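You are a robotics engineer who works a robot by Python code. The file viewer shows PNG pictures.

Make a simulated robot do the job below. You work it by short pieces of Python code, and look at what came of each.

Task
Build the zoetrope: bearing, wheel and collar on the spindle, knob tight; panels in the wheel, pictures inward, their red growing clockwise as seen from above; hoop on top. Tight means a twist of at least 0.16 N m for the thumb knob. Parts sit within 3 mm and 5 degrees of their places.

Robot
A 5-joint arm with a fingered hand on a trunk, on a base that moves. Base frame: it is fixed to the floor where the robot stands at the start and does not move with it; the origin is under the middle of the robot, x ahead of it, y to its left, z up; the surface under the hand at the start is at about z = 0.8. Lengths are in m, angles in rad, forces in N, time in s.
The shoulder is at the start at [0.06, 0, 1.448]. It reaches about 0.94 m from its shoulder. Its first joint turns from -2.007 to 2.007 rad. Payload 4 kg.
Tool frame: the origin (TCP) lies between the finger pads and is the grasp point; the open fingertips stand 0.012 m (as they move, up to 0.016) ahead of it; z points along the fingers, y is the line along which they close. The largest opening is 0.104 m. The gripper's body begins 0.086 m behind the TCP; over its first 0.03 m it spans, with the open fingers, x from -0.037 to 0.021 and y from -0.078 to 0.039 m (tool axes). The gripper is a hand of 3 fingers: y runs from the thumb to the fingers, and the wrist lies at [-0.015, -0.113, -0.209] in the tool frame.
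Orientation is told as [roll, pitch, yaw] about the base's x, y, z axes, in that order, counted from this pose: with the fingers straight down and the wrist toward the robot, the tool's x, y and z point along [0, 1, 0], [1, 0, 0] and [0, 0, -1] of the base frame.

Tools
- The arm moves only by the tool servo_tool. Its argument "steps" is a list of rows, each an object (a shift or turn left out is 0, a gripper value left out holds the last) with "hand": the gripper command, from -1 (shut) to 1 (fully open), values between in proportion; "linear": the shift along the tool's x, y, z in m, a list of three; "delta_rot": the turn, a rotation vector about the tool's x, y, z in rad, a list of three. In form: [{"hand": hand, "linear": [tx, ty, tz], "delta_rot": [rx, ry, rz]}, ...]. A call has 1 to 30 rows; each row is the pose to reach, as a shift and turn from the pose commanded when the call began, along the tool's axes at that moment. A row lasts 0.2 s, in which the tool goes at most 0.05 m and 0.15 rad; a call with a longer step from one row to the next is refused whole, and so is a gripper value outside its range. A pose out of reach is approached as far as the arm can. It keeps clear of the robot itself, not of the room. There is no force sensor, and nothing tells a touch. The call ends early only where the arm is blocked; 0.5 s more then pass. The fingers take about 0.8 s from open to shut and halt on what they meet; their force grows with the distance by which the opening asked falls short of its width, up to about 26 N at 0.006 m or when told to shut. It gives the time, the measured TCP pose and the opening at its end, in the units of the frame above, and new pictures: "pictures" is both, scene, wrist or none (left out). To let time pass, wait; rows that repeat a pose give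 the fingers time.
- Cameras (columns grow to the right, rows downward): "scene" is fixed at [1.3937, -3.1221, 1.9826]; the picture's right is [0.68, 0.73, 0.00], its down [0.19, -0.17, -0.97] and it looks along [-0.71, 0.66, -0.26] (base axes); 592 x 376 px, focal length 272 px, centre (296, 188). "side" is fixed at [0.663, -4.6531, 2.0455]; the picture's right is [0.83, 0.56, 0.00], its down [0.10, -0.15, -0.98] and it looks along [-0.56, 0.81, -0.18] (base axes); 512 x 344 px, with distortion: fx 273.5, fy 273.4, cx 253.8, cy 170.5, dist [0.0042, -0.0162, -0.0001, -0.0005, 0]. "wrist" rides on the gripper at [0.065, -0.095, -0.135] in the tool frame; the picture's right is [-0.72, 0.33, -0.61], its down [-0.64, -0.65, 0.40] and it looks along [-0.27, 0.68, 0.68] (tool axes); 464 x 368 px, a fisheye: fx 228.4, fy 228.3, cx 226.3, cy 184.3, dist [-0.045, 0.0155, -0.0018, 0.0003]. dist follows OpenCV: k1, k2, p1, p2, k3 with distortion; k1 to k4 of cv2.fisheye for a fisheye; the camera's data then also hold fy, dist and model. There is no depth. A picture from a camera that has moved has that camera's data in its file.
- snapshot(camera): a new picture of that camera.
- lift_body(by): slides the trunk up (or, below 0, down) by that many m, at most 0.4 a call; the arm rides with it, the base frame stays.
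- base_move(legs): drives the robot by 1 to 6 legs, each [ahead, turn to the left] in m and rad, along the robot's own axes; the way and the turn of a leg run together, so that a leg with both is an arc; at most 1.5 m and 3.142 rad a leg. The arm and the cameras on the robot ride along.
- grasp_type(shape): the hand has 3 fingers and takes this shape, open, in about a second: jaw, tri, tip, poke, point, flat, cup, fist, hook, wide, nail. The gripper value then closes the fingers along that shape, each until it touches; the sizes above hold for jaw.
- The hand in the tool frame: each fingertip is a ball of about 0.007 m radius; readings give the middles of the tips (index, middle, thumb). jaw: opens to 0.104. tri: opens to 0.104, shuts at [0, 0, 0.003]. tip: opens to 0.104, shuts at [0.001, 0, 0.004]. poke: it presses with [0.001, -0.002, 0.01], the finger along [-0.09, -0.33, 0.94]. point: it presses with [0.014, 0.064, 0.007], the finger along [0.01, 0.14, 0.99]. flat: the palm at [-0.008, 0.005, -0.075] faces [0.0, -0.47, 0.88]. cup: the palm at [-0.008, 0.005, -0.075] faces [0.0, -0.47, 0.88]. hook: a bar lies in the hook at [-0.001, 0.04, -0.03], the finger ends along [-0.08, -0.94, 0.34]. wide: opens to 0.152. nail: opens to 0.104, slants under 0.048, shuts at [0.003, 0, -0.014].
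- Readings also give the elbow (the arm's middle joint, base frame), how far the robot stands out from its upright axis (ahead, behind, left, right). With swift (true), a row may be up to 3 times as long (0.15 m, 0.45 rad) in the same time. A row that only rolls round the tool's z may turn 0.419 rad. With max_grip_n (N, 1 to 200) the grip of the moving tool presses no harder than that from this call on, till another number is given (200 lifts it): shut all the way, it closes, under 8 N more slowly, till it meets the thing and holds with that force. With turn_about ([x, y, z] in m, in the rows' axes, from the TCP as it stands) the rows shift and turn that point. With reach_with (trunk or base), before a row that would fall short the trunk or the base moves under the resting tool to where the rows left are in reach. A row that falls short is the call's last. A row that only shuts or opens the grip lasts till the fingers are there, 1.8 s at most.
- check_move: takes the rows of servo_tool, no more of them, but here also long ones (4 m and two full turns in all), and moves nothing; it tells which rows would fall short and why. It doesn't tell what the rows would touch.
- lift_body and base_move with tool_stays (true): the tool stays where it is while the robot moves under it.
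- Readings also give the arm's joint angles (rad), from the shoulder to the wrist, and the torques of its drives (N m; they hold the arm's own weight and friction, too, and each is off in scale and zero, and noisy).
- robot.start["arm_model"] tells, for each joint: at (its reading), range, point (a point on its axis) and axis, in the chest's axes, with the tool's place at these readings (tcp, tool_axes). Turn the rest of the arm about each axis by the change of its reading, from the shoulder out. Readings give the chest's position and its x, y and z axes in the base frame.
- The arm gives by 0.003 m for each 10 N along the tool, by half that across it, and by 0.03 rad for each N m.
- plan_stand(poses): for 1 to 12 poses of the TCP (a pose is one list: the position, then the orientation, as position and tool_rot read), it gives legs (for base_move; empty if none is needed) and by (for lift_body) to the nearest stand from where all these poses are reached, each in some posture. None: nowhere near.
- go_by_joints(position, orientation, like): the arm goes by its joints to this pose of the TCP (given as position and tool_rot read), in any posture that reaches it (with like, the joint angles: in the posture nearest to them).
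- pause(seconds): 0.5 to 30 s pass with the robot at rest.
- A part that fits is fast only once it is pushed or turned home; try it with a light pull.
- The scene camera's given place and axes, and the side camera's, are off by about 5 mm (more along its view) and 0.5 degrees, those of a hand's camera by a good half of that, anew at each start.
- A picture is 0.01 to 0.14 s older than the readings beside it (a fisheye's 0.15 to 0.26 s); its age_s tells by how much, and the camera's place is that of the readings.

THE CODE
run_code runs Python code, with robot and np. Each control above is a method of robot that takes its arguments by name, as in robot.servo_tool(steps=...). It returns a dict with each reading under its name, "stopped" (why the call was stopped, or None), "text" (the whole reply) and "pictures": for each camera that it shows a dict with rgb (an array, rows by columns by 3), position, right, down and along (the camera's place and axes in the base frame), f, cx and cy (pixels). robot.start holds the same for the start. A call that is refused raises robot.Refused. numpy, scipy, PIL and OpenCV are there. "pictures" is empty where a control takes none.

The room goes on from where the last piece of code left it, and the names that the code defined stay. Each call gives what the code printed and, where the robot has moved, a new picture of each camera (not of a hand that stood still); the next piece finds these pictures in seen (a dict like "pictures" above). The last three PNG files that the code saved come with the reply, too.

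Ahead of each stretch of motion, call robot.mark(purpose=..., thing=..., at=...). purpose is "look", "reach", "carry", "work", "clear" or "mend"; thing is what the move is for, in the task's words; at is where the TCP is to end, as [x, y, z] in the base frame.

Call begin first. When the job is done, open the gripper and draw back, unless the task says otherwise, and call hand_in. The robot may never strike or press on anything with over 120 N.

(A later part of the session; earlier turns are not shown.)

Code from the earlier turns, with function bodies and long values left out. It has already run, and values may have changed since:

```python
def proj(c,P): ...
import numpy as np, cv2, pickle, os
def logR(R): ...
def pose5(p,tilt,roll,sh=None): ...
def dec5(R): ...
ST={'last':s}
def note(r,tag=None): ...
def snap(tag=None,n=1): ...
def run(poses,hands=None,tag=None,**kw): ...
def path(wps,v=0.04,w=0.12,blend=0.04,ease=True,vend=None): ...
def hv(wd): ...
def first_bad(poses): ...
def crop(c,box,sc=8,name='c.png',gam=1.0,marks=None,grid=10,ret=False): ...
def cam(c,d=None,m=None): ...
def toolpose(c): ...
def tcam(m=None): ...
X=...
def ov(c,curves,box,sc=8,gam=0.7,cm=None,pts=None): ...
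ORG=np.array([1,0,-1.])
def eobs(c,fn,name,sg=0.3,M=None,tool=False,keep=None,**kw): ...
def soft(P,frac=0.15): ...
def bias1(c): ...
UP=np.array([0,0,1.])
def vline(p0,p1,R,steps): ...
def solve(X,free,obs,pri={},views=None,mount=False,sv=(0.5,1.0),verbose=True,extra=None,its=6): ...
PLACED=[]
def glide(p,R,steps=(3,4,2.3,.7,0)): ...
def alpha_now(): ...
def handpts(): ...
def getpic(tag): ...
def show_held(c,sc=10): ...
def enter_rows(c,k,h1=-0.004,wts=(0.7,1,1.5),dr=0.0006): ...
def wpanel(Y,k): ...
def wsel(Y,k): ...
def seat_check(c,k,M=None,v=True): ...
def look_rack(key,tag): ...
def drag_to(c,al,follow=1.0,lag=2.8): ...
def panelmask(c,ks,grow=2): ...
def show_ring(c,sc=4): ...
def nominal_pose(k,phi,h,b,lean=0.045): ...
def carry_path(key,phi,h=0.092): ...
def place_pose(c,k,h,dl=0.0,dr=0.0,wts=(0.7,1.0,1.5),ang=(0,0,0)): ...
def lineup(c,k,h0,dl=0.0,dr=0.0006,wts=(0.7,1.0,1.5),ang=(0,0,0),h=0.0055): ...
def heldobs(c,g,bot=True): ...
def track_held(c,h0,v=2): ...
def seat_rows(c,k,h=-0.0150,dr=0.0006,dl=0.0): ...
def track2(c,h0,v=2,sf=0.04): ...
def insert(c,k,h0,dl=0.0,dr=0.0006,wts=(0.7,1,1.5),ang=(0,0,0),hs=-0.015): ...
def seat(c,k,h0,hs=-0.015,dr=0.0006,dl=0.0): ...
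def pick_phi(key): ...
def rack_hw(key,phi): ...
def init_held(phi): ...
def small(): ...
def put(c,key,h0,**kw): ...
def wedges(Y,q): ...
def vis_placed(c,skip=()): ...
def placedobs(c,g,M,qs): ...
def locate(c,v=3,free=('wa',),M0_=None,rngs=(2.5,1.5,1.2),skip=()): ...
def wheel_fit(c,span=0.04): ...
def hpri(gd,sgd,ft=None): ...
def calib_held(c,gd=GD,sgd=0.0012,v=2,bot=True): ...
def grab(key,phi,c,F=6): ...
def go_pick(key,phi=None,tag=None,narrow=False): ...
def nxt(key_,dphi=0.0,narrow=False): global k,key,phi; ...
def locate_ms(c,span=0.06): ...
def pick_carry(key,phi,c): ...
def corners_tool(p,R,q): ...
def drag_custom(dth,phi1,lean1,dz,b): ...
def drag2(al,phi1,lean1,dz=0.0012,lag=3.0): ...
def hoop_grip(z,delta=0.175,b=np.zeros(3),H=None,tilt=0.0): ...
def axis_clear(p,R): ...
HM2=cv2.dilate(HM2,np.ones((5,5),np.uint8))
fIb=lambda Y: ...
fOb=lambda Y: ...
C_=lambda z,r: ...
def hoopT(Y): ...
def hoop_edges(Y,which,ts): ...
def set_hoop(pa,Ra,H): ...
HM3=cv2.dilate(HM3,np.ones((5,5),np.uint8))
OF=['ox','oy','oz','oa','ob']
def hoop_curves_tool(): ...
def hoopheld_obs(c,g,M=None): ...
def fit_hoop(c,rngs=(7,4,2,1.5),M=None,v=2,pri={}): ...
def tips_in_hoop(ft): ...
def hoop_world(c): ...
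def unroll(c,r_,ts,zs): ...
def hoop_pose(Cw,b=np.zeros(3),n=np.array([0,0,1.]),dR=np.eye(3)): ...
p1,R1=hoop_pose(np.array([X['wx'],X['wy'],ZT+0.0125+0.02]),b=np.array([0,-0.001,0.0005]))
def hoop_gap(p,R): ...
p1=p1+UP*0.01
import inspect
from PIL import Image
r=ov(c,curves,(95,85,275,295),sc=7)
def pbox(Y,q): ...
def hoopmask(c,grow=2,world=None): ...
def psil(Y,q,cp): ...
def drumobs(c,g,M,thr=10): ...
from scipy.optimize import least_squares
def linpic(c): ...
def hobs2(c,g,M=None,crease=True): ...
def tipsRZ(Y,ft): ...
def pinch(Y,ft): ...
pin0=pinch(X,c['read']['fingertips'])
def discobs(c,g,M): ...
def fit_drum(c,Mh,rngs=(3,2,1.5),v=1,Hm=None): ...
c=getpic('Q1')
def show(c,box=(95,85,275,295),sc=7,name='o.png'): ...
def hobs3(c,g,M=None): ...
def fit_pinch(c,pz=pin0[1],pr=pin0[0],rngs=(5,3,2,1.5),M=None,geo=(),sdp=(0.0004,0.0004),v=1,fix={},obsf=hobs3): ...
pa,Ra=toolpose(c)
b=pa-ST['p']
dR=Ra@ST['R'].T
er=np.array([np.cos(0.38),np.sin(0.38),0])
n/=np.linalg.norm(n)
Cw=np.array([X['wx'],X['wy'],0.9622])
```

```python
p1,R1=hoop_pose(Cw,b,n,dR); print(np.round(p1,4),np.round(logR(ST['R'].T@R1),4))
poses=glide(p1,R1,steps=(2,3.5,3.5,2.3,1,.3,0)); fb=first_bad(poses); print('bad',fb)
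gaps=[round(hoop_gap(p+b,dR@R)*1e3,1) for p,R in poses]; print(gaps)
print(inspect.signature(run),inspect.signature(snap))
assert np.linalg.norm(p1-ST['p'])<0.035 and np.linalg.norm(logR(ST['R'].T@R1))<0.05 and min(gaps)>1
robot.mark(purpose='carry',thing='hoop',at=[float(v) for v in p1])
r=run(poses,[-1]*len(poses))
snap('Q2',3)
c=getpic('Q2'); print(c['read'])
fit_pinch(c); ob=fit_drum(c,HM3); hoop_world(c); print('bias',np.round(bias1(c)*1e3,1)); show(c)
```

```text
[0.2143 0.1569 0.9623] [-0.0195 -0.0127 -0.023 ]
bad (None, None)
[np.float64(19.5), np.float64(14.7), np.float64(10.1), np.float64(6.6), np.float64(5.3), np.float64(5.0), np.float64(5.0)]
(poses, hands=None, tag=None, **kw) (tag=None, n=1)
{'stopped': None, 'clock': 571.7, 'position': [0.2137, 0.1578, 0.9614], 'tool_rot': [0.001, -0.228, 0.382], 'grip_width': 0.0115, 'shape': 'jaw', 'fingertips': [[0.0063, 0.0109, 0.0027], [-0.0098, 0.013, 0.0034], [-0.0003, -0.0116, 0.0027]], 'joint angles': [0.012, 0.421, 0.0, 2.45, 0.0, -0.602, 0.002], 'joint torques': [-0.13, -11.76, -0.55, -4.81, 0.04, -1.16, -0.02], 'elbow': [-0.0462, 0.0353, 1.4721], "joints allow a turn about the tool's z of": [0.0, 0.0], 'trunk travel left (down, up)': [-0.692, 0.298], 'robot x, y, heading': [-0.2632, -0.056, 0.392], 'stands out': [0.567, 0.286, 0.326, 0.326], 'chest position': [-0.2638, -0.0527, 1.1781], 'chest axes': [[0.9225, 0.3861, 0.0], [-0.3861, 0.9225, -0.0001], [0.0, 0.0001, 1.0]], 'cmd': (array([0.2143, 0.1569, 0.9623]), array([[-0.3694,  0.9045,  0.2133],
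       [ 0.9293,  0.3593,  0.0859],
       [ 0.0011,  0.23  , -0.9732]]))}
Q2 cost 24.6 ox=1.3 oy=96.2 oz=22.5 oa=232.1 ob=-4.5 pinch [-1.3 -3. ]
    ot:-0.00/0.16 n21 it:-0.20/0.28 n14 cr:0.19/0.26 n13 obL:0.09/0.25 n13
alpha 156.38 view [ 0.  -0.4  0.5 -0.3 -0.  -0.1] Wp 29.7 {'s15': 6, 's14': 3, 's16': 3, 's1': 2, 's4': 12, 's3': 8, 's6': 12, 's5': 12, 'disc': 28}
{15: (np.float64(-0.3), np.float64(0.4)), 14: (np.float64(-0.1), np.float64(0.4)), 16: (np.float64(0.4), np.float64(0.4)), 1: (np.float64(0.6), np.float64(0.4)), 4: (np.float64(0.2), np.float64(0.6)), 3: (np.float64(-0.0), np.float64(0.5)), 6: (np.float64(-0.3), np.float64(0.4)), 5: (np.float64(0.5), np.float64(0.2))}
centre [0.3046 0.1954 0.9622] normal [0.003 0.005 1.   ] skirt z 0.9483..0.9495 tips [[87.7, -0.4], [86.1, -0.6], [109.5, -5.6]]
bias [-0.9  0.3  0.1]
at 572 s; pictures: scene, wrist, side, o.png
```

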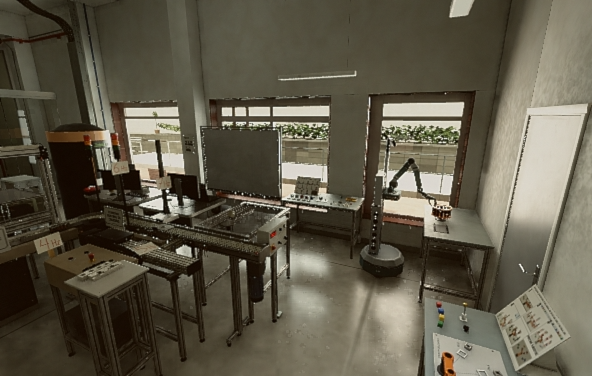

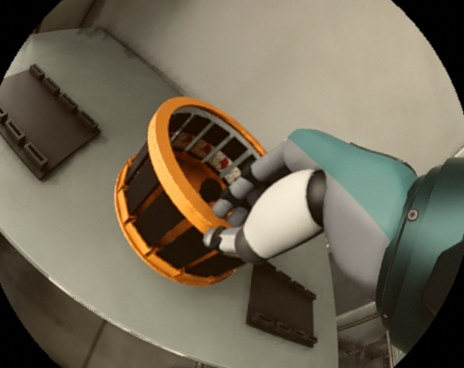

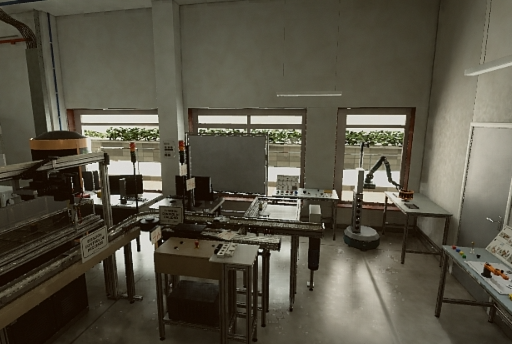

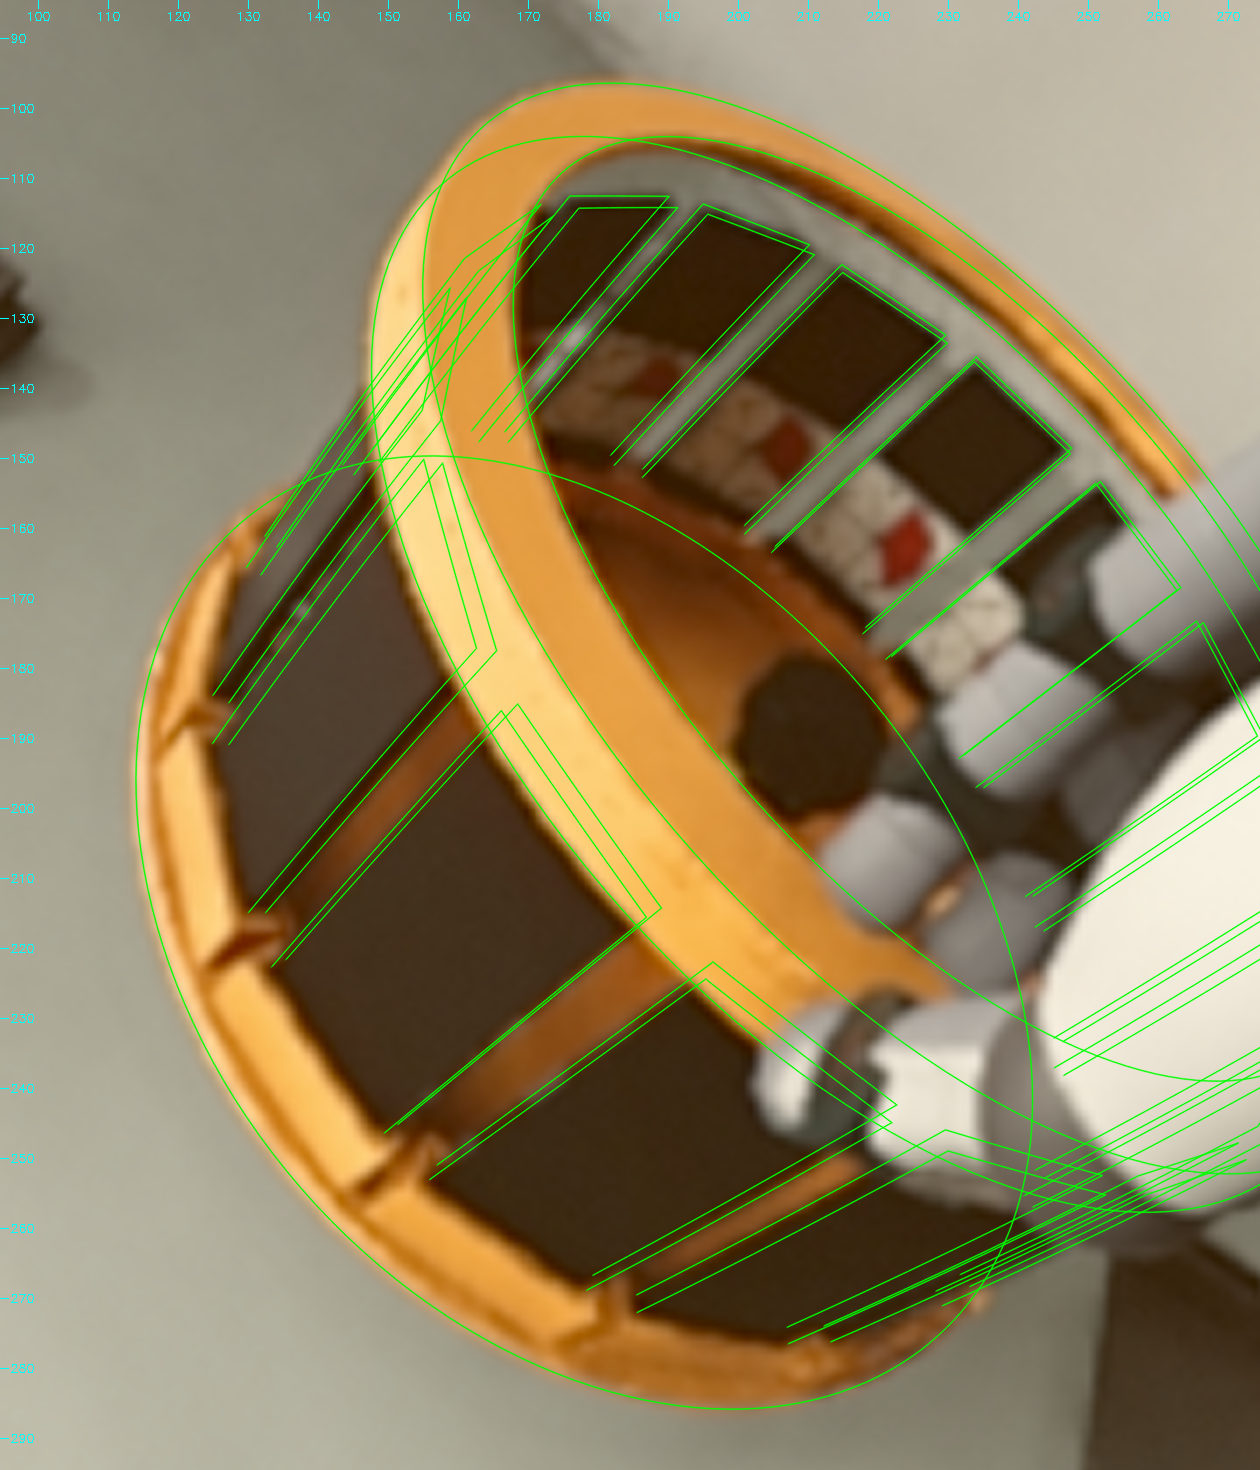

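```python
snap('Q3',4)
c=getpic('Q3'); print(c['read']['clock'],c['read']['position'],c['read']['fingertips'])
fit_pinch(c); ob=fit_drum(c,HM3); hoop_world(c); print('bias',np.round(bias1(c)*1e3,1))
crop(c,(105,85,275,295),sc=7,name='raw.png',gam=0.7)
```

```text
571.7 [0.2137, 0.1578, 0.9614] [[0.0063, 0.0109, 0.0027], [-0.0098, 0.013, 0.0034], [-0.0003, -0.0116, 0.0027]]
Q3 cost 23.1 ox=1.3 oy=96.2 oz=22.5 oa=232.3 ob=-4.5 pinch [-1.3 -3. ]
    ot:-0.00/0.14 n21 it:-0.21/0.25 n14 cr:0.20/0.25 n13 obL:0.10/0.25 n13
alpha 156.38 view [ 0.  -0.4  0.4 -0.2 -0.  -0.1] Wp 29.7 {'s15': 6, 's14': 3, 's16': 3, 's1': 2, 's4': 12, 's3': 8, 's6': 12, 's5': 12, 'disc': 28}
{15: (np.float64(-0.4), np.float64(0.4)), 14: (np.float64(-0.1), np.float64(0.4)), 16: (np.float64(0.4), np.float64(0.4)), 1: (np.float64(0.6), np.float64(0.4)), 4: (np.float64(0.2), np.float64(0.6)), 3: (np.float64(-0.0), np.float64(0.5)), 6: (np.float64(-0.3), np.float64(0.4)), 5: (np.float64(0.5), np.float64(0.2))}
centre [0.3046 0.1954 0.9622] normal [0.003 0.005 1.   ] skirt z 0.9483..0.9495 tips [[87.7, -0.4], [86.1, -0.6], [109.5, -5.6]]
bias [-0.8  0.3  0.1]
at 572 s; pictures: raw.png
```

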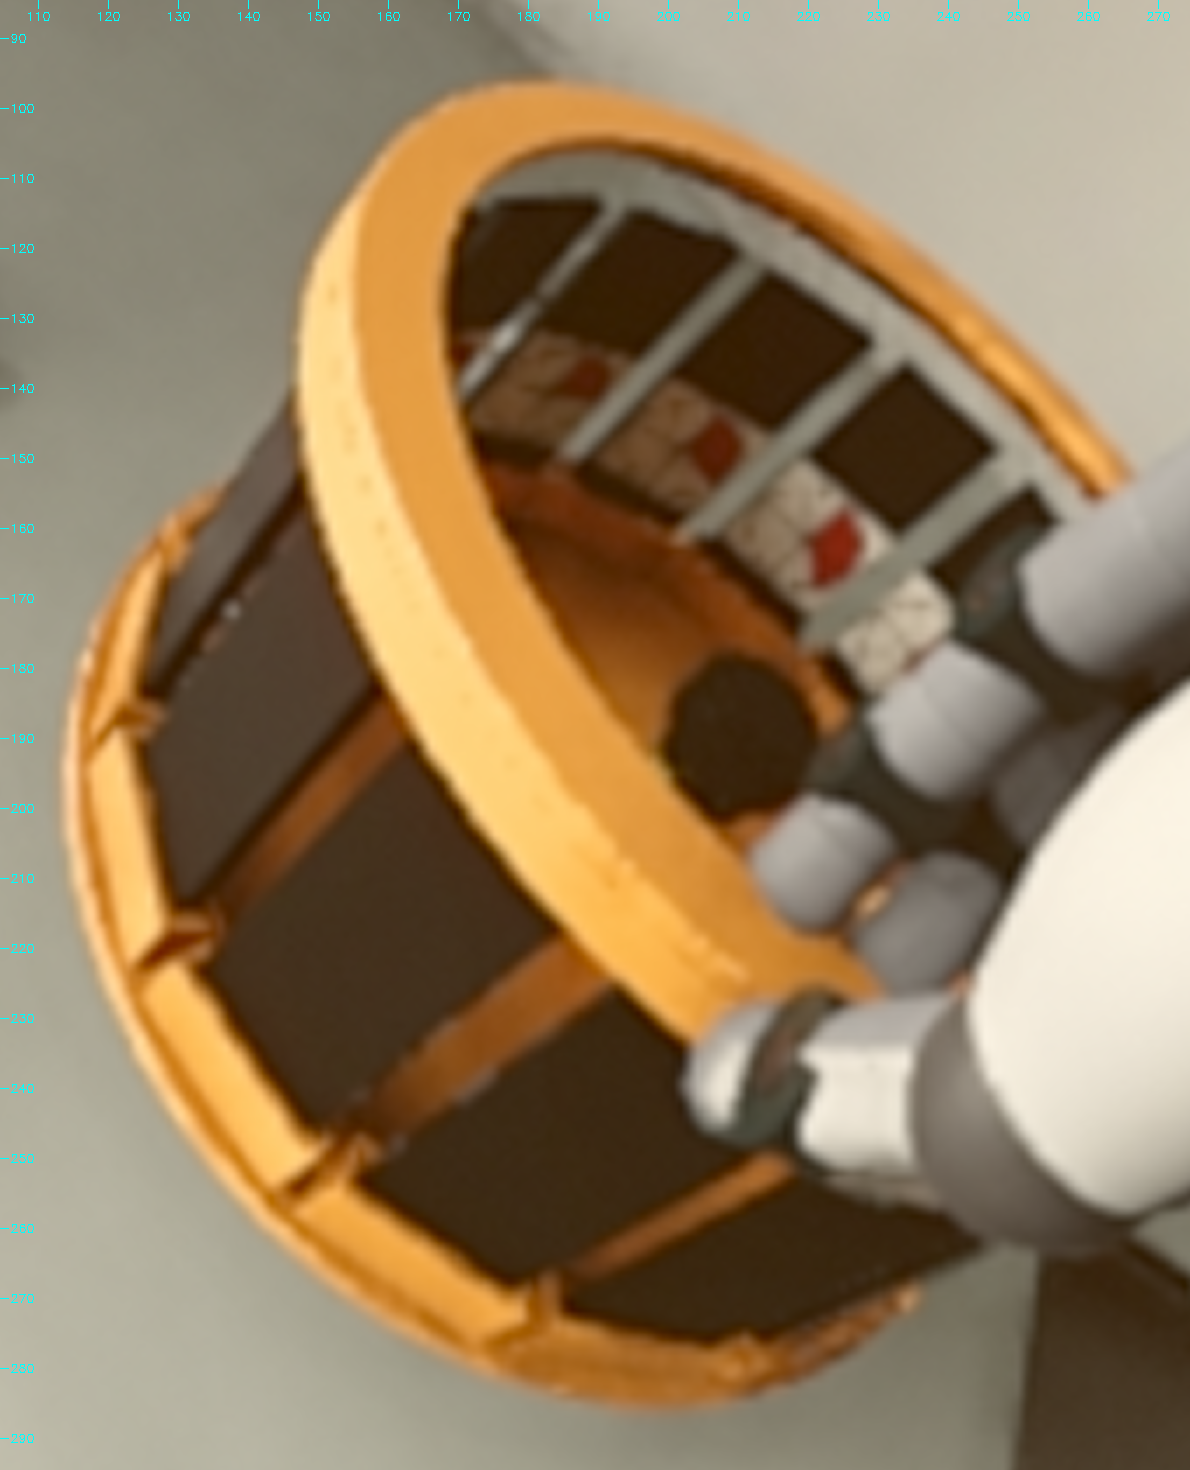

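```python
def hoop_off(c):
    C,A=hoopT(X); pa,Ra=toolpose(c); H=pa+Ra@C; n_=Ra@A[:,2]; et=np.array([-er[1],er[0],0]); d=H-[X['wx'],X['wy'],0]
    print('hoop off: ahead %.1f left %.1f mm, top z %.4f, far low %.1f mm, left low %.1f mm'%(d@er*1e3,d@et*1e3,H[2],n_@er*100,n_@et*100)); return H,n_
H,n_=hoop_off(c)
d=np.array([X['wx']-H[0],X['wy']-H[1],-0.0025])
p1=ST['p']+d; tl,ro=dec5(ST['R'])[-2:] if False else (None,None)
print(dec5(ST['R']))
C_=hoopT(X)[0]; pa,Ra=toolpose(c); b=pa-ST['p']; dR=Ra@ST['R'].T
p1,R1=hoop_pose(np.array([X['wx'],X['wy'],H[2]-0.0025]),b,n_,dR); print(np.round((p1-ST['p'])*1e3,1),np.round(logR(ST['R'].T@R1),4),dec5(R1))
poses=glide(p1,R1,steps=(2,3,2,.7,0)); print(first_bad(poses))
assert np.linalg.norm(p1-ST['p'])<0.006
r=run(poses,[-1]*len(poses))
snap('Q4',4)
c=getpic('Q4'); print(c['read']['clock'],c['read']['position'],c['read']['fingertips'],c['read']['joint torques'])
fit_pinch(c); ob=fit_drum(c,HM3); hoop_world(c); H,n_=hoop_off(c); print('bias',np.round(bias1(c)*1e3,1))
```

```text
hoop off: ahead 0.2 left 3.5 mm, top z 0.9622, far low 0.5 mm, left low 0.3 mm
(np.float64(0.379205058143169), np.float64(0.23206760553396477), np.float64(0.0013604127537304985))
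[ 0.9 -2.8 -2.5] [-0.     -0.0015  0.0062] (np.float64(0.3728764380493327), np.float64(0.23208937962172393), np.float64(0.0013589488821175667))
(None, None)
572.9 [0.2138, 0.1535, 0.9595] [[0.0063, 0.0109, 0.0027], [-0.0105, 0.012, 0.0028], [-0.0003, -0.0116, 0.0027]] [0.2, -11.48, -0.78, -4.41, 0.07, -1.15, 0.0]
Q4 cost 34.0 ox=1.1 oy=96.0 oz=22.5 oa=234.6 ob=-7.9 pinch [-1.3 -3.1]
    ot:0.01/0.11 n21 it:-0.32/0.50 n14 cr:0.13/0.27 n13 obL:0.14/0.21 n13
alpha 156.37 view [ 0.3  0.7 -0.2 -0.4  0.   0.1] Wp 29.7 {'s15': 6, 's14': 3, 's16': 4, 's1': 3, 's4': 12, 's3': 6, 's6': 12, 's7': 2, 's5': 12, 'disc': 28}
{15: (np.float64(-0.3), np.float64(0.4)), 14: (np.float64(-0.1), np.float64(0.4)), 16: (np.float64(0.5), np.float64(0.4)), 1: (np.float64(0.3), np.float64(0.4)), 4: (np.float64(0.2), np.float64(0.6)), 3: (np.float64(0.1), np.float64(0.6)), 6: (np.float64(-0.3), np.float64(0.5)), 7: (np.float64(-0.0), np.float64(0.4)), 5: (np.float64(0.6), np.float64(0.2))}
centre [0.3062 0.1917 0.9602] normal [-0.001  0.003  1.   ] skirt z 0.9465..0.9472 tips [[87.5, -0.4], [87.0, -0.4], [109.2, -5.7]]
hoop off: ahead 0.2 left -0.5 mm, top z 0.9602, far low 0.1 mm, left low 0.3 mm
bias [-0.4  0.5  0. ]
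at 573 s; pictures: scene, wrist, side
```

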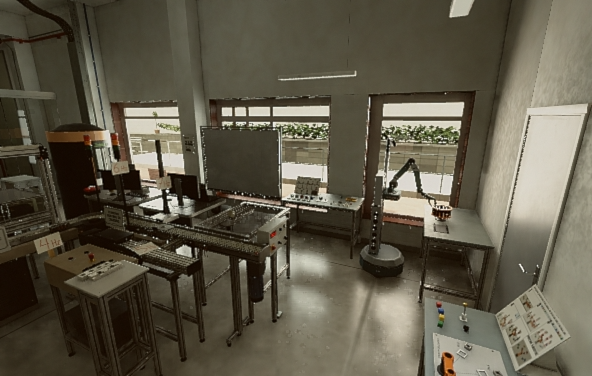

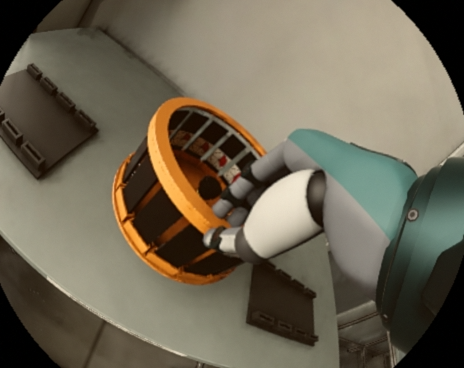

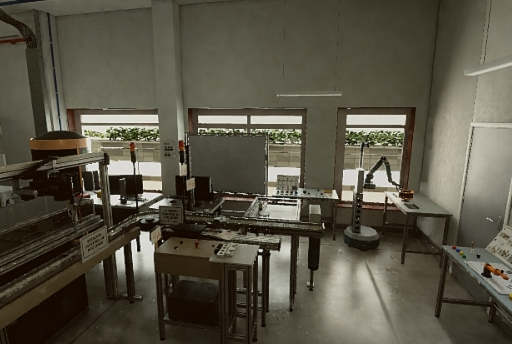

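```python
p0=ST['p'].copy(); R1=ST['R'].copy(); p1=p0+[0,0,-0.007]
poses=vline(p0,p1,R1,(1.5,2,2,1.1,.4,0))
robot.mark(purpose='carry',thing='hoop',at=[float(v) for v in p0+[0,0,-0.012]])
r=run(poses,[-1]*len(poses))
snap('Q5',4)
c=getpic('Q5'); print(c['read']['clock'],c['read']['position'],c['read']['fingertips'],c['read']['joint torques'])
fit_pinch(c); ob=fit_drum(c,HM3); hoop_world(c); H,n_=hoop_off(c); print('bias',np.round(bias1(c)*1e3,1))
crop(c,(105,85,275,295),sc=7,name='raw.png',gam=0.7)
```

```text
574.2 [0.216, 0.1548, 0.9517] [[0.0063, 0.0109, 0.0027], [-0.0105, 0.012, 0.0028], [-0.0003, -0.0116, 0.0027]] [0.14, -11.93, -0.64, -4.62, 0.07, -1.09, 0.05]
Q5 cost 23.1 ox=1.0 oy=95.9 oz=22.7 oa=235.4 ob=-11.9 pinch [-1.3 -3. ]
    ot:0.01/0.11 n21 it:-0.21/0.33 n14 cr:0.24/0.18 n13 obL:0.02/0.21 n13
alpha 156.30 view [-0.8 -0.5  0.2 -0.2  0.1 -0. ] Wp 29.5 {'s15': 4, 's14': 2, 's16': 2, 's4': 7, 's3': 4, 's6': 7, 's5': 6, 'disc': 28}
{15: (np.float64(-0.3), np.float64(0.4)), 14: (np.float64(0.1), np.float64(0.4)), 16: (np.float64(0.6), np.float64(0.4)), 4: (np.float64(0.3), np.float64(0.4)), 3: (np.float64(0.3), np.float64(0.4)), 6: (np.float64(-0.3), np.float64(0.4)), 5: (np.float64(0.4), np.float64(0.4))}
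centre [0.3063 0.1913 0.9526] normal [-0.     0.008  1.   ] skirt z 0.9385..0.9402 tips [[87.5, -0.3], [87.0, -0.4], [109.2, -5.7]]
hoop off: ahead 0.2 left -0.9 mm, top z 0.9526, far low 0.3 mm, left low 0.7 mm
bias [-0.3  0.3 -0.3]
at 574 s; pictures: scene, wrist, side, raw.png
```

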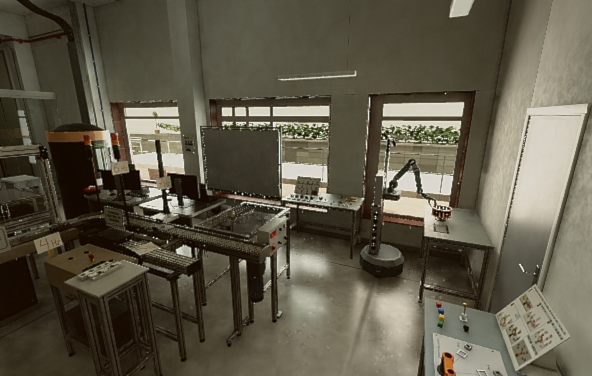

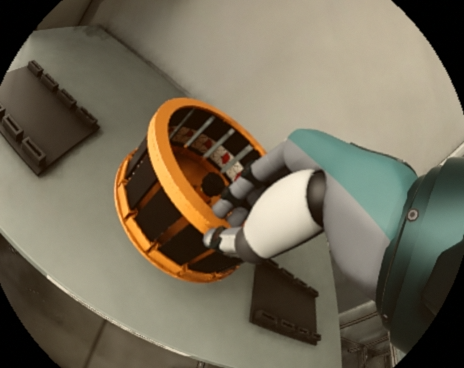

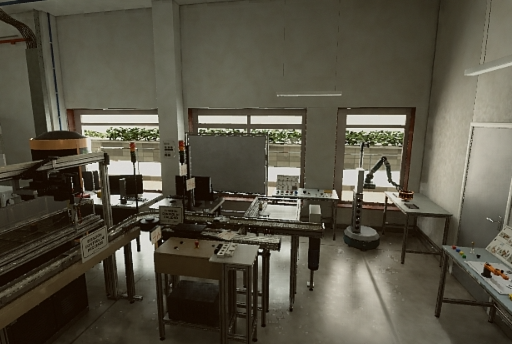

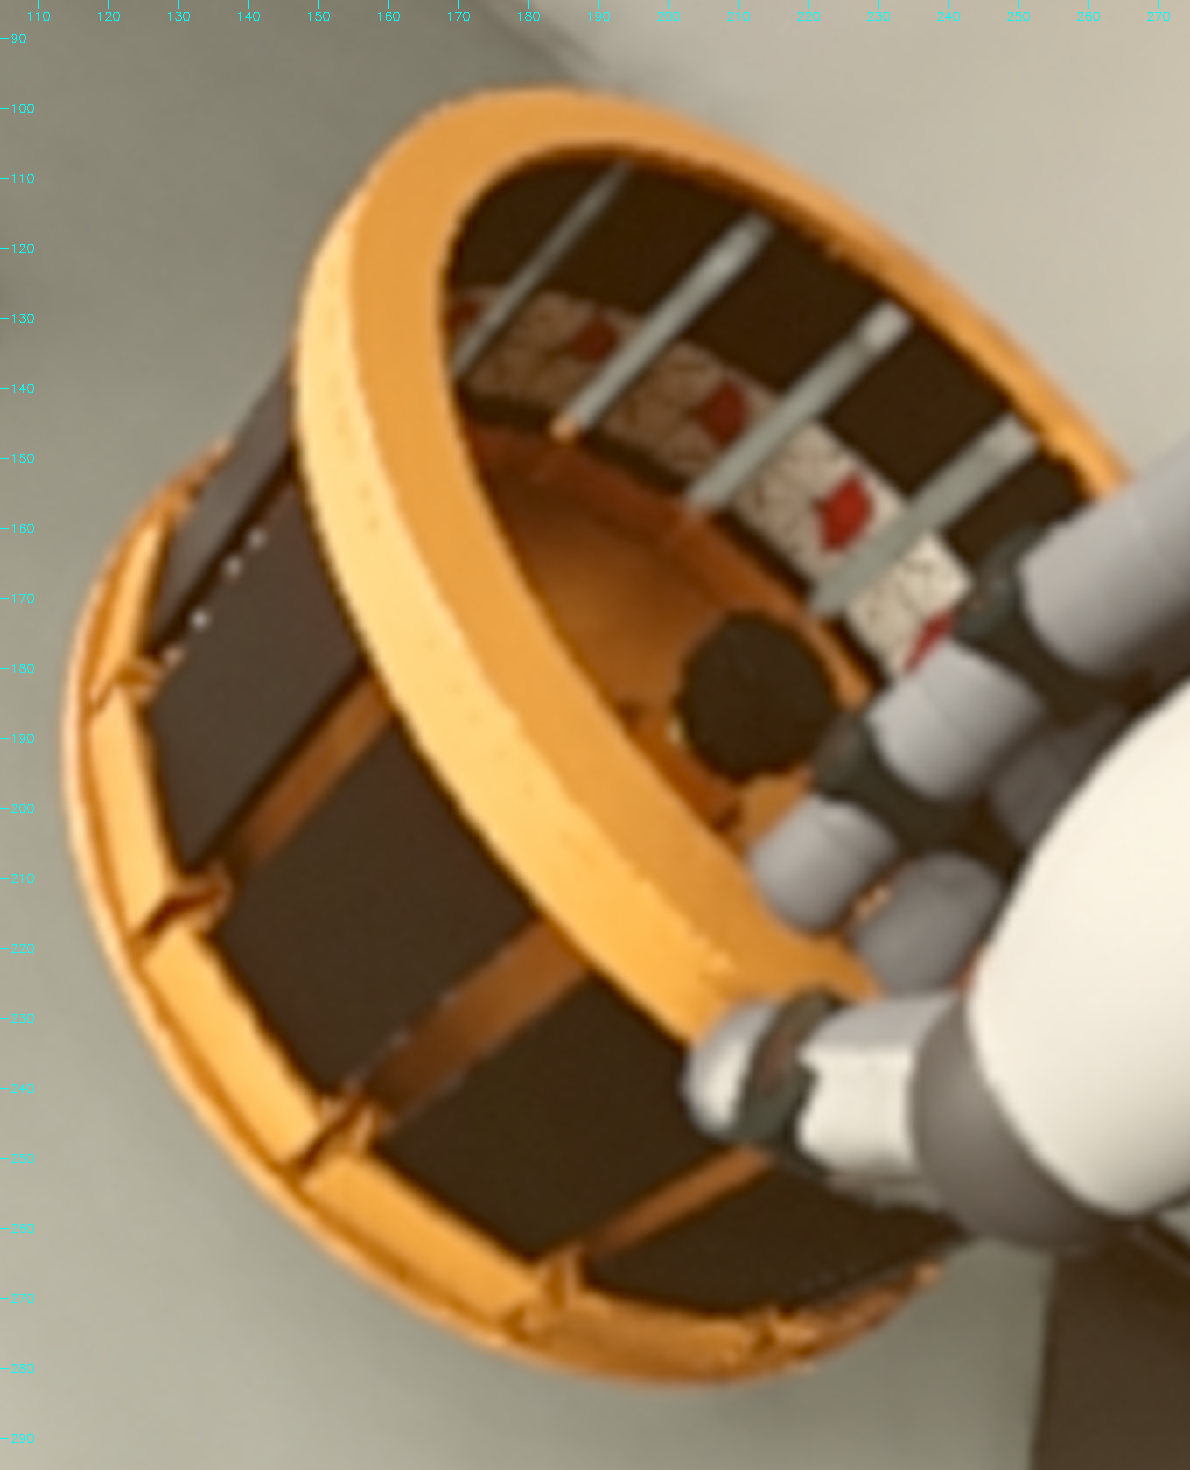

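```python
p0=ST['p'].copy(); R1=ST['R'].copy(); p1=p0+[0,0,-0.0047]
poses=vline(p0,p1,R1,(1.3,1.7,1.2,.5,0))
r=run(poses,[-1]*len(poses))
snap('Q6',4)
c=getpic('Q6'); print(c['read']['clock'],c['read']['position'],c['read']['fingertips'],c['read']['joint torques'])
fit_pinch(c); ob=fit_drum(c,HM3); hoop_world(c); H,n_=hoop_off(c); print('bias',np.round(bias1(c)*1e3,1))
crop(c,(105,85,275,295),sc=7,name='raw.png',gam=0.7)
```

```text
575.3 [0.2162, 0.1533, 0.9484] [[0.0063, 0.0109, 0.0027], [-0.0105, 0.012, 0.0028], [-0.0003, -0.0116, 0.0027]] [-0.24, -12.0, -0.7, -4.25, 0.03, -0.95, 0.0]
Q6 cost 20.1 ox=1.3 oy=96.1 oz=21.9 oa=228.5 ob=0.4 pinch [-1.2 -3.1]
    ot:-0.01/0.16 n21 it:-0.15/0.26 n14 cr:0.14/0.23 n13 obL:0.05/0.26 n13
alpha 156.32 view [-0.1 -0.4  0.5 -0.1 -0.  -0.1] Wp 29.6 {'s15': 3, 's4': 6, 's3': 3, 's6': 6, 's5': 6, 'disc': 28}
{15: (np.float64(-0.1), np.float64(0.4)), 4: (np.float64(0.4), np.float64(0.4)), 3: (np.float64(0.3), np.float64(0.4)), 6: (np.float64(-0.3), np.float64(0.4)), 5: (np.float64(0.3), np.float64(0.4))}
centre [0.3066 0.1913 0.9491] normal [ 0.001 -0.005  1.   ] skirt z 0.9353..0.9363 tips [[87.5, -0.6], [87.1, -0.4], [109.3, -5.7]]
hoop off: ahead 0.5 left -1.0 mm, top z 0.9491, far low -0.1 mm, left low -0.5 mm
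bias [ 0.2 -0.1  0.5]
at 575 s; pictures: scene, wrist, side, raw.png
```

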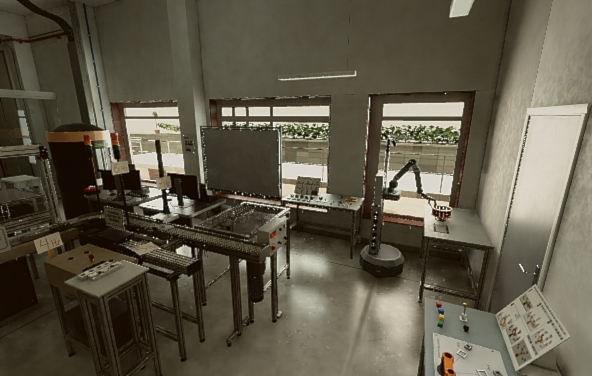

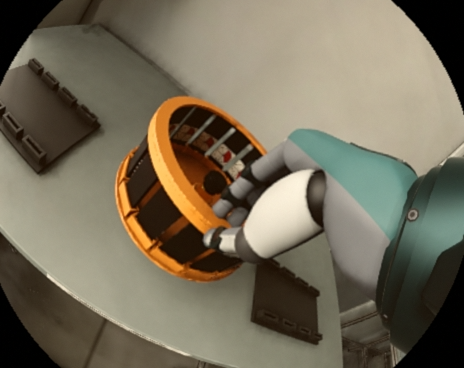

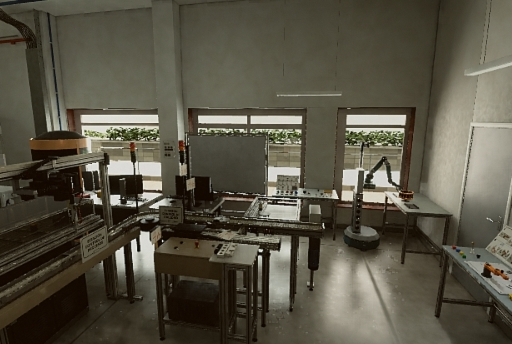

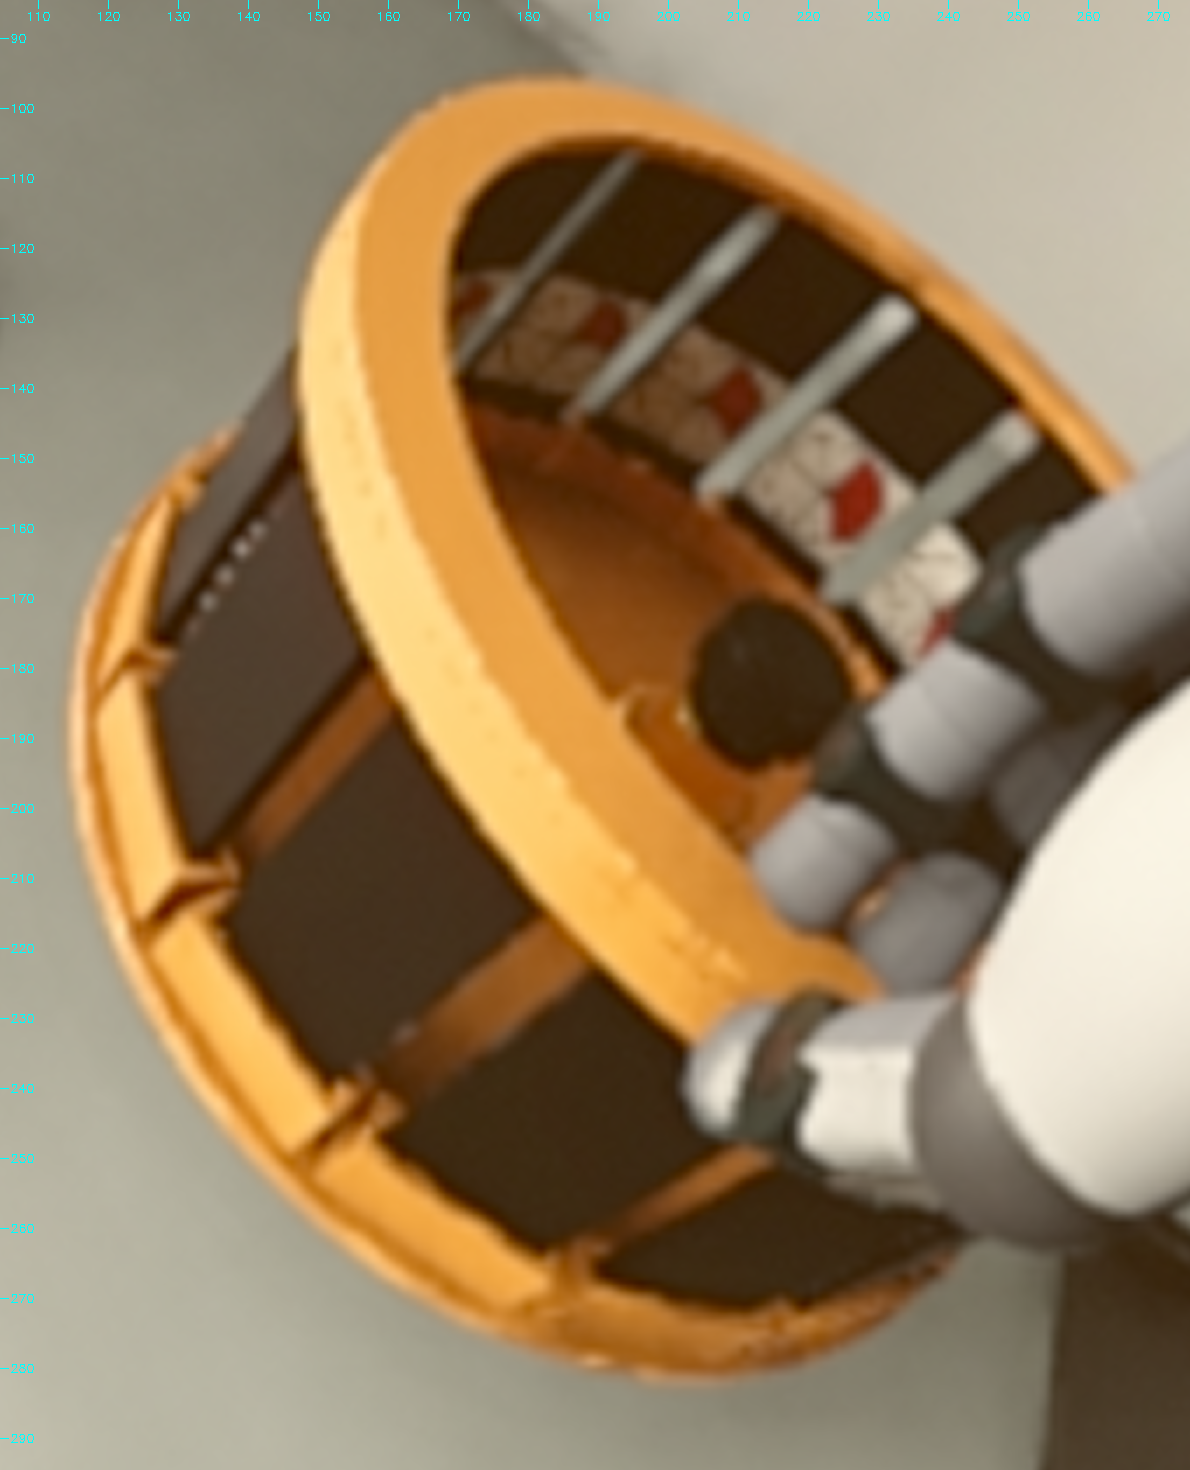

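```python
et=np.array([-er[1],er[0],0]); p0=ST['p'].copy(); R0_=ST['R'].copy(); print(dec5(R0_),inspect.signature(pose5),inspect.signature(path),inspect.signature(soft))
ts=np.linspace(0,2*np.pi,48,endpoint=False)
ring=lambda r_,z:np.c_[X['wx']+r_*np.cos(ts),X['wy']+r_*np.sin(ts),z+0*ts]
for up,back,right,tl in [(0.13,0.03,0.0,0.23),(0.13,0.03,0.08,0.23),(0.13,0.06,0.10,0.23),(0.16,0.0,0.10,0.23),(0.10,0.05,0.12,0.23),(0.14,0.02,0.12,0.23),(0.18,0.03,0.06,0.23)]:
    p=p0+UP*up-er*back-et*right; R=pose5(p,tl,0.0)[0]
    out=[]
    for P in (ring(0.106,0.949),ring(0.107,0.856)):
        uv=proj(tcam(),(P-p)@R); i=np.round(uv).astype(int); ok=(i[:,0]>=0)&(i[:,0]<464)&(i[:,1]>=0)&(i[:,1]<368)
        out.append((int((HM2[i[ok,1],i[ok,0]]>0).sum()),int((~ok).sum()),np.round(uv.min(0)),np.round(uv.max(0))))
    print(up,back,right,first_bad([(p,R)]),out)
```

```text
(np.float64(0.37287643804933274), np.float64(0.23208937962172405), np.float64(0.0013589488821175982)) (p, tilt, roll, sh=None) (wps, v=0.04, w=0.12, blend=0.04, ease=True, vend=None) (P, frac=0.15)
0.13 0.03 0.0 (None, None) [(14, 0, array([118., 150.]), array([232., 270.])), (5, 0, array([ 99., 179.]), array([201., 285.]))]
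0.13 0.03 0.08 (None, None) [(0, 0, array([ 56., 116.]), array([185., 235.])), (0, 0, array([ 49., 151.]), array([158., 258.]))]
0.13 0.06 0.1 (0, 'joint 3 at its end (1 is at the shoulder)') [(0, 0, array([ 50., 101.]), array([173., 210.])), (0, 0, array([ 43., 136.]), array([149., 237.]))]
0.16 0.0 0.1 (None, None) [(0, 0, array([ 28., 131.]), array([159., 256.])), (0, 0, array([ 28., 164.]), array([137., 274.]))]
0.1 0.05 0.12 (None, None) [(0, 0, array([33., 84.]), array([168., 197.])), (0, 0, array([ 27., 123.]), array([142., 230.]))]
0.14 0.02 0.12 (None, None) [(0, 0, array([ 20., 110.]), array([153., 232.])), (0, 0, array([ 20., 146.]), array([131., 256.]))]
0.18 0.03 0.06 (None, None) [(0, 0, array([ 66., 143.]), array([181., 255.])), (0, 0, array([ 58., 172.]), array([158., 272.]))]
at 575 s; pictures: scene, wrist, side
```

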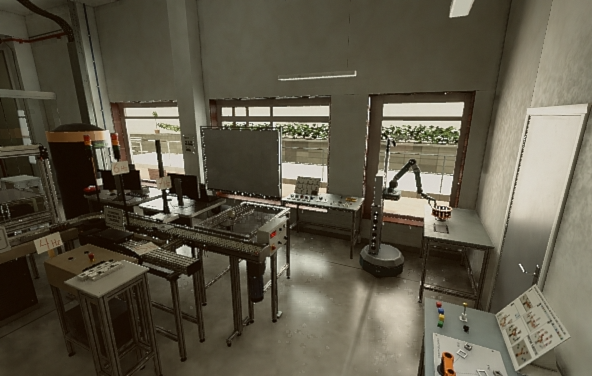

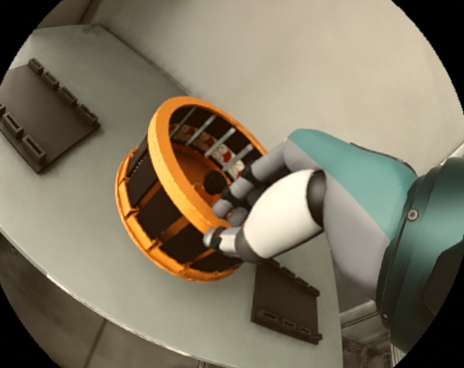

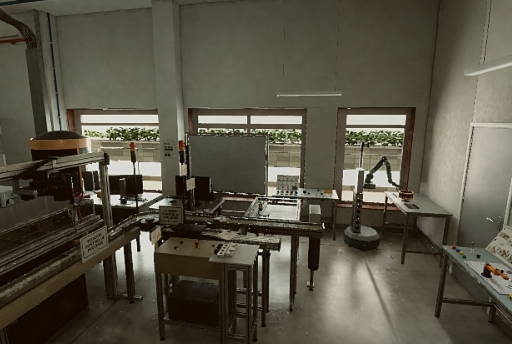

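```python
pE=p0+UP*0.13-er*0.02-et*0.07; RE=pose5(pE,0.23,0.0)[0]
robot.mark(purpose='clear',thing='hoop',at=[float(v) for v in pE])
poses=[(p0+[0,0,-0.0004],R0_)]*3
r=run(poses,[hv(0.020),hv(0.030),hv(0.034)])
snap('Q7',4)
c=getpic('Q7'); print(c['read']['clock'],c['read']['position'],c['read']['fingertips'],c['read']['grip_width'],c['read']['joint torques'])
print(tips_in_hoop(c['read']['fingertips']))
crop(c,(105,85,275,295),sc=7,name='raw.png',gam=0.7)
```

```text
577.1 [0.2161, 0.1534, 0.9479] [[0.0065, 0.0239, 0.0031], [-0.0109, 0.0243, 0.0039], [0.0003, -0.0244, 0.0023]] 0.0343 [0.15, -12.17, -0.53, -4.59, 0.0, -0.96, 0.02]
[[74.8, 2.0], [75.0, 1.3], [121.8, -8.2]]
at 577 s; pictures: scene, wrist, side, raw.png
```

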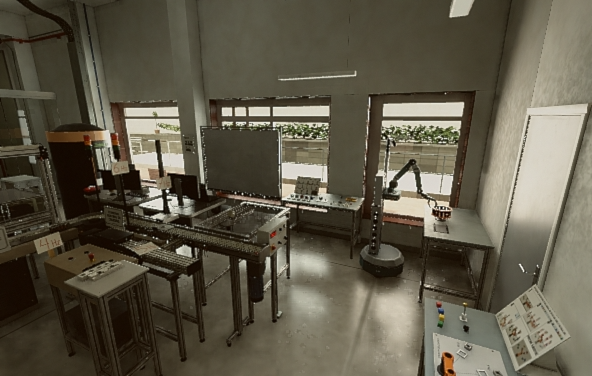

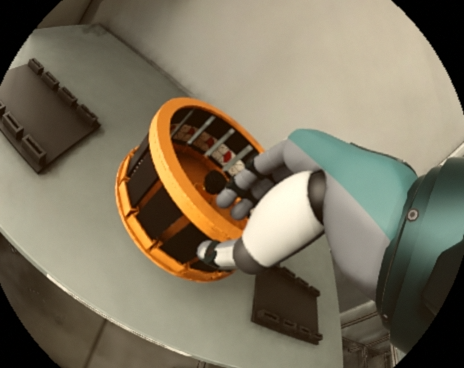

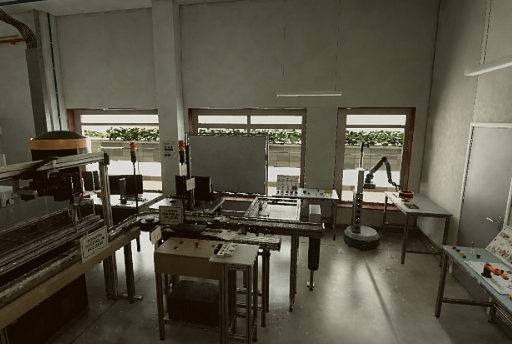

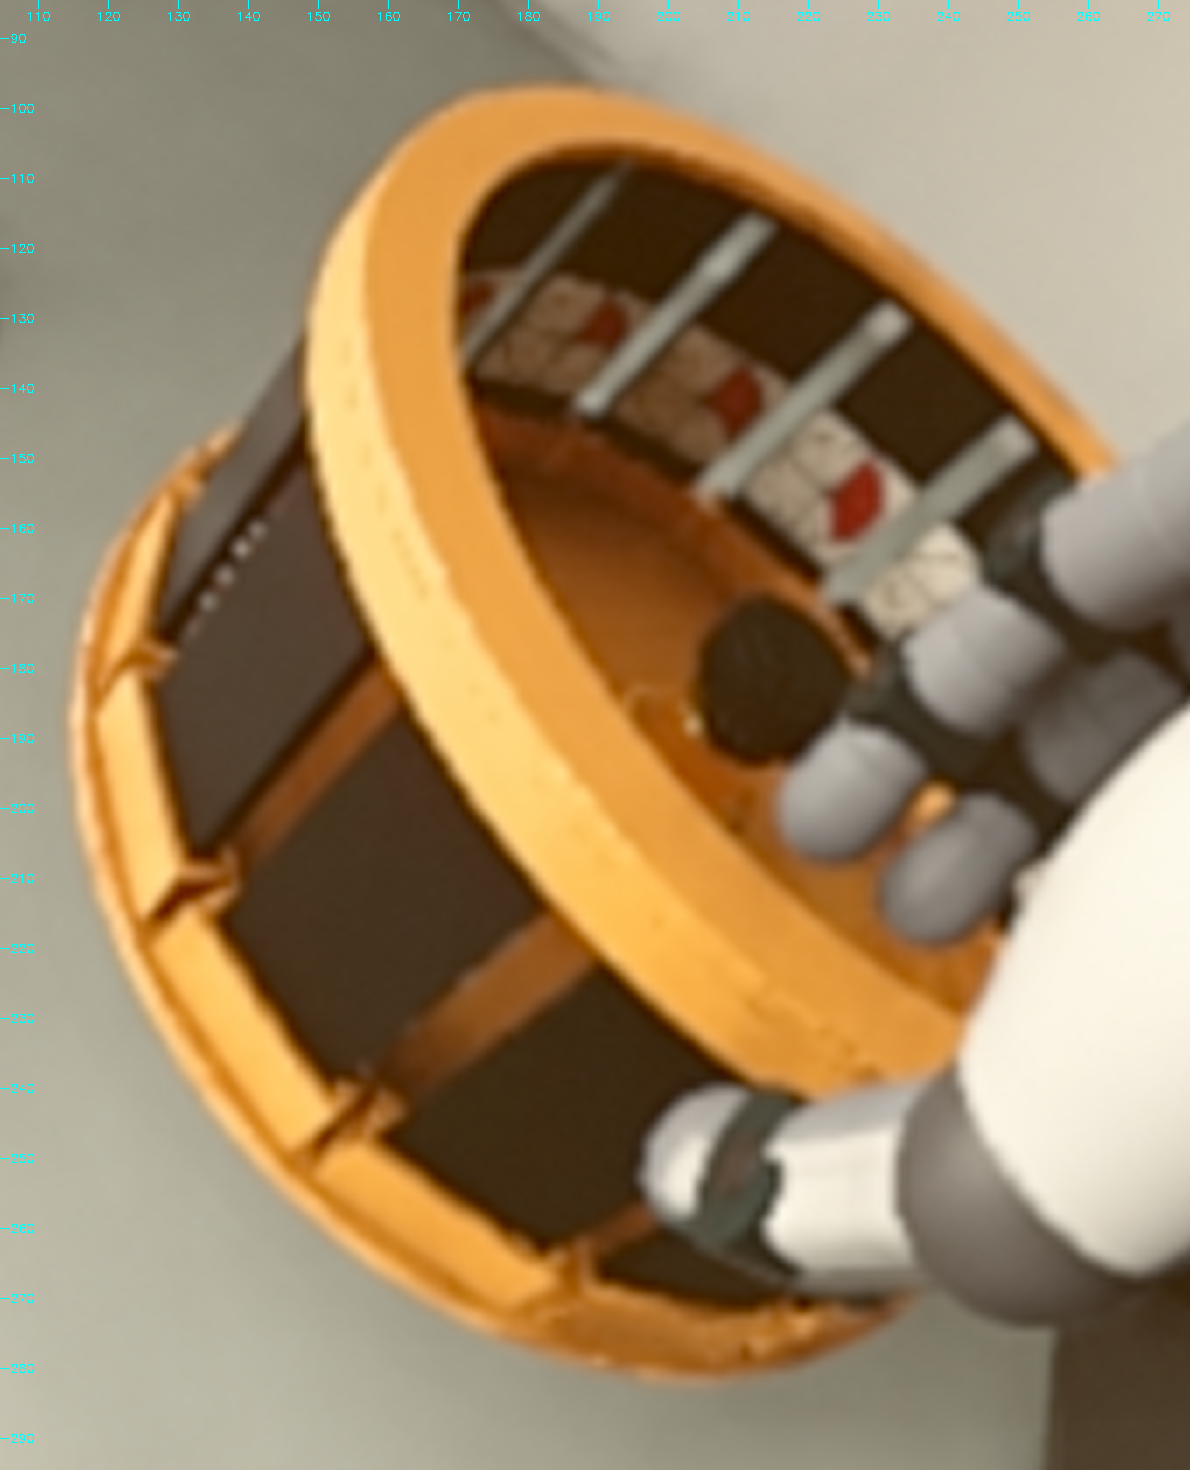

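```python
M7=HM3.copy(); M7[236:280,192:260]=1; M7[140:225,212:300]=np.maximum(M7[140:225,212:300],(np.add.outer(np.arange(140,225),np.arange(212,300)*1.0)>400).astype(M7.dtype))
def fit_free(c,M,zt=0.9485,sz=0.0007,sn=0.004,rngs=(4,2.5,1.5),obsf=hobs3):
    tc=tcam(); pa,Ra=toolpose(c)
    for g in rngs:
        ob=obsf(c,g,M)
        def f(x):
            Y=dict(X); Y.update(zip(OF,x*1e-3)); C,A=hoopT(Y)
            return np.concatenate([o[2](Y,tc,o[3])/o[4] for o in ob]+[[((pa+Ra@C)[2]-zt)/sz],(Ra@A[:,2])[:2]/sn])
        s=least_squares(f,np.array([X[n] for n in OF])*1e3,loss='soft_l1',f_scale=2.0); X.update(zip(OF,s.x*1e-3))
    print('cost %.1f'%s.cost,' '.join('%s:%.2f/%.2f n%d'%(o[5],np.mean(o[2](X,tc,o[3])),np.std(o[2](X,tc,o[3])),len(o[3])) for o in ob)); return hoop_off(c)
ob=fit_drum(c,M7)
for zt,sz in ((0.9485,0.0002),(0.9475,0.0002),(0.9485,0.01)): fit_free(c,M7,zt,sz)
show(c)
```

```text
alpha 156.11 view [-0.5  0.6  0.4  0.   0.   0.2] Wp 29.5 {'s15': 3, 's4': 6, 's3': 3, 's6': 6, 's5': 6, 'disc': 24}
{15: (np.float64(0.1), np.float64(0.4)), 4: (np.float64(0.3), np.float64(0.4)), 3: (np.float64(0.3), np.float64(0.4)), 6: (np.float64(-0.2), np.float64(0.4)), 5: (np.float64(0.3), np.float64(0.4))}
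cost 23.7 ot:0.00/0.11 n21 it:-0.20/0.34 n14 cr:0.02/0.22 n13 obL:0.14/0.18 n13
hoop off: ahead 0.7 left -2.2 mm, top z 0.9485, far low 1.0 mm, left low -0.4 mm
cost 26.6 ot:0.02/0.10 n21 it:-0.27/0.31 n14 cr:0.02/0.20 n13 obL:0.24/0.16 n13
hoop off: ahead 2.0 left -2.0 mm, top z 0.9477, far low 0.7 mm, left low -0.6 mm
cost 23.7 ot:0.00/0.11 n21 it:-0.18/0.34 n14 cr:0.02/0.22 n13 obL:0.11/0.19 n13
hoop off: ahead 0.4 left -2.2 mm, top z 0.9487, far low 1.0 mm, left low -0.4 mm
at 577 s; pictures: o.png
```

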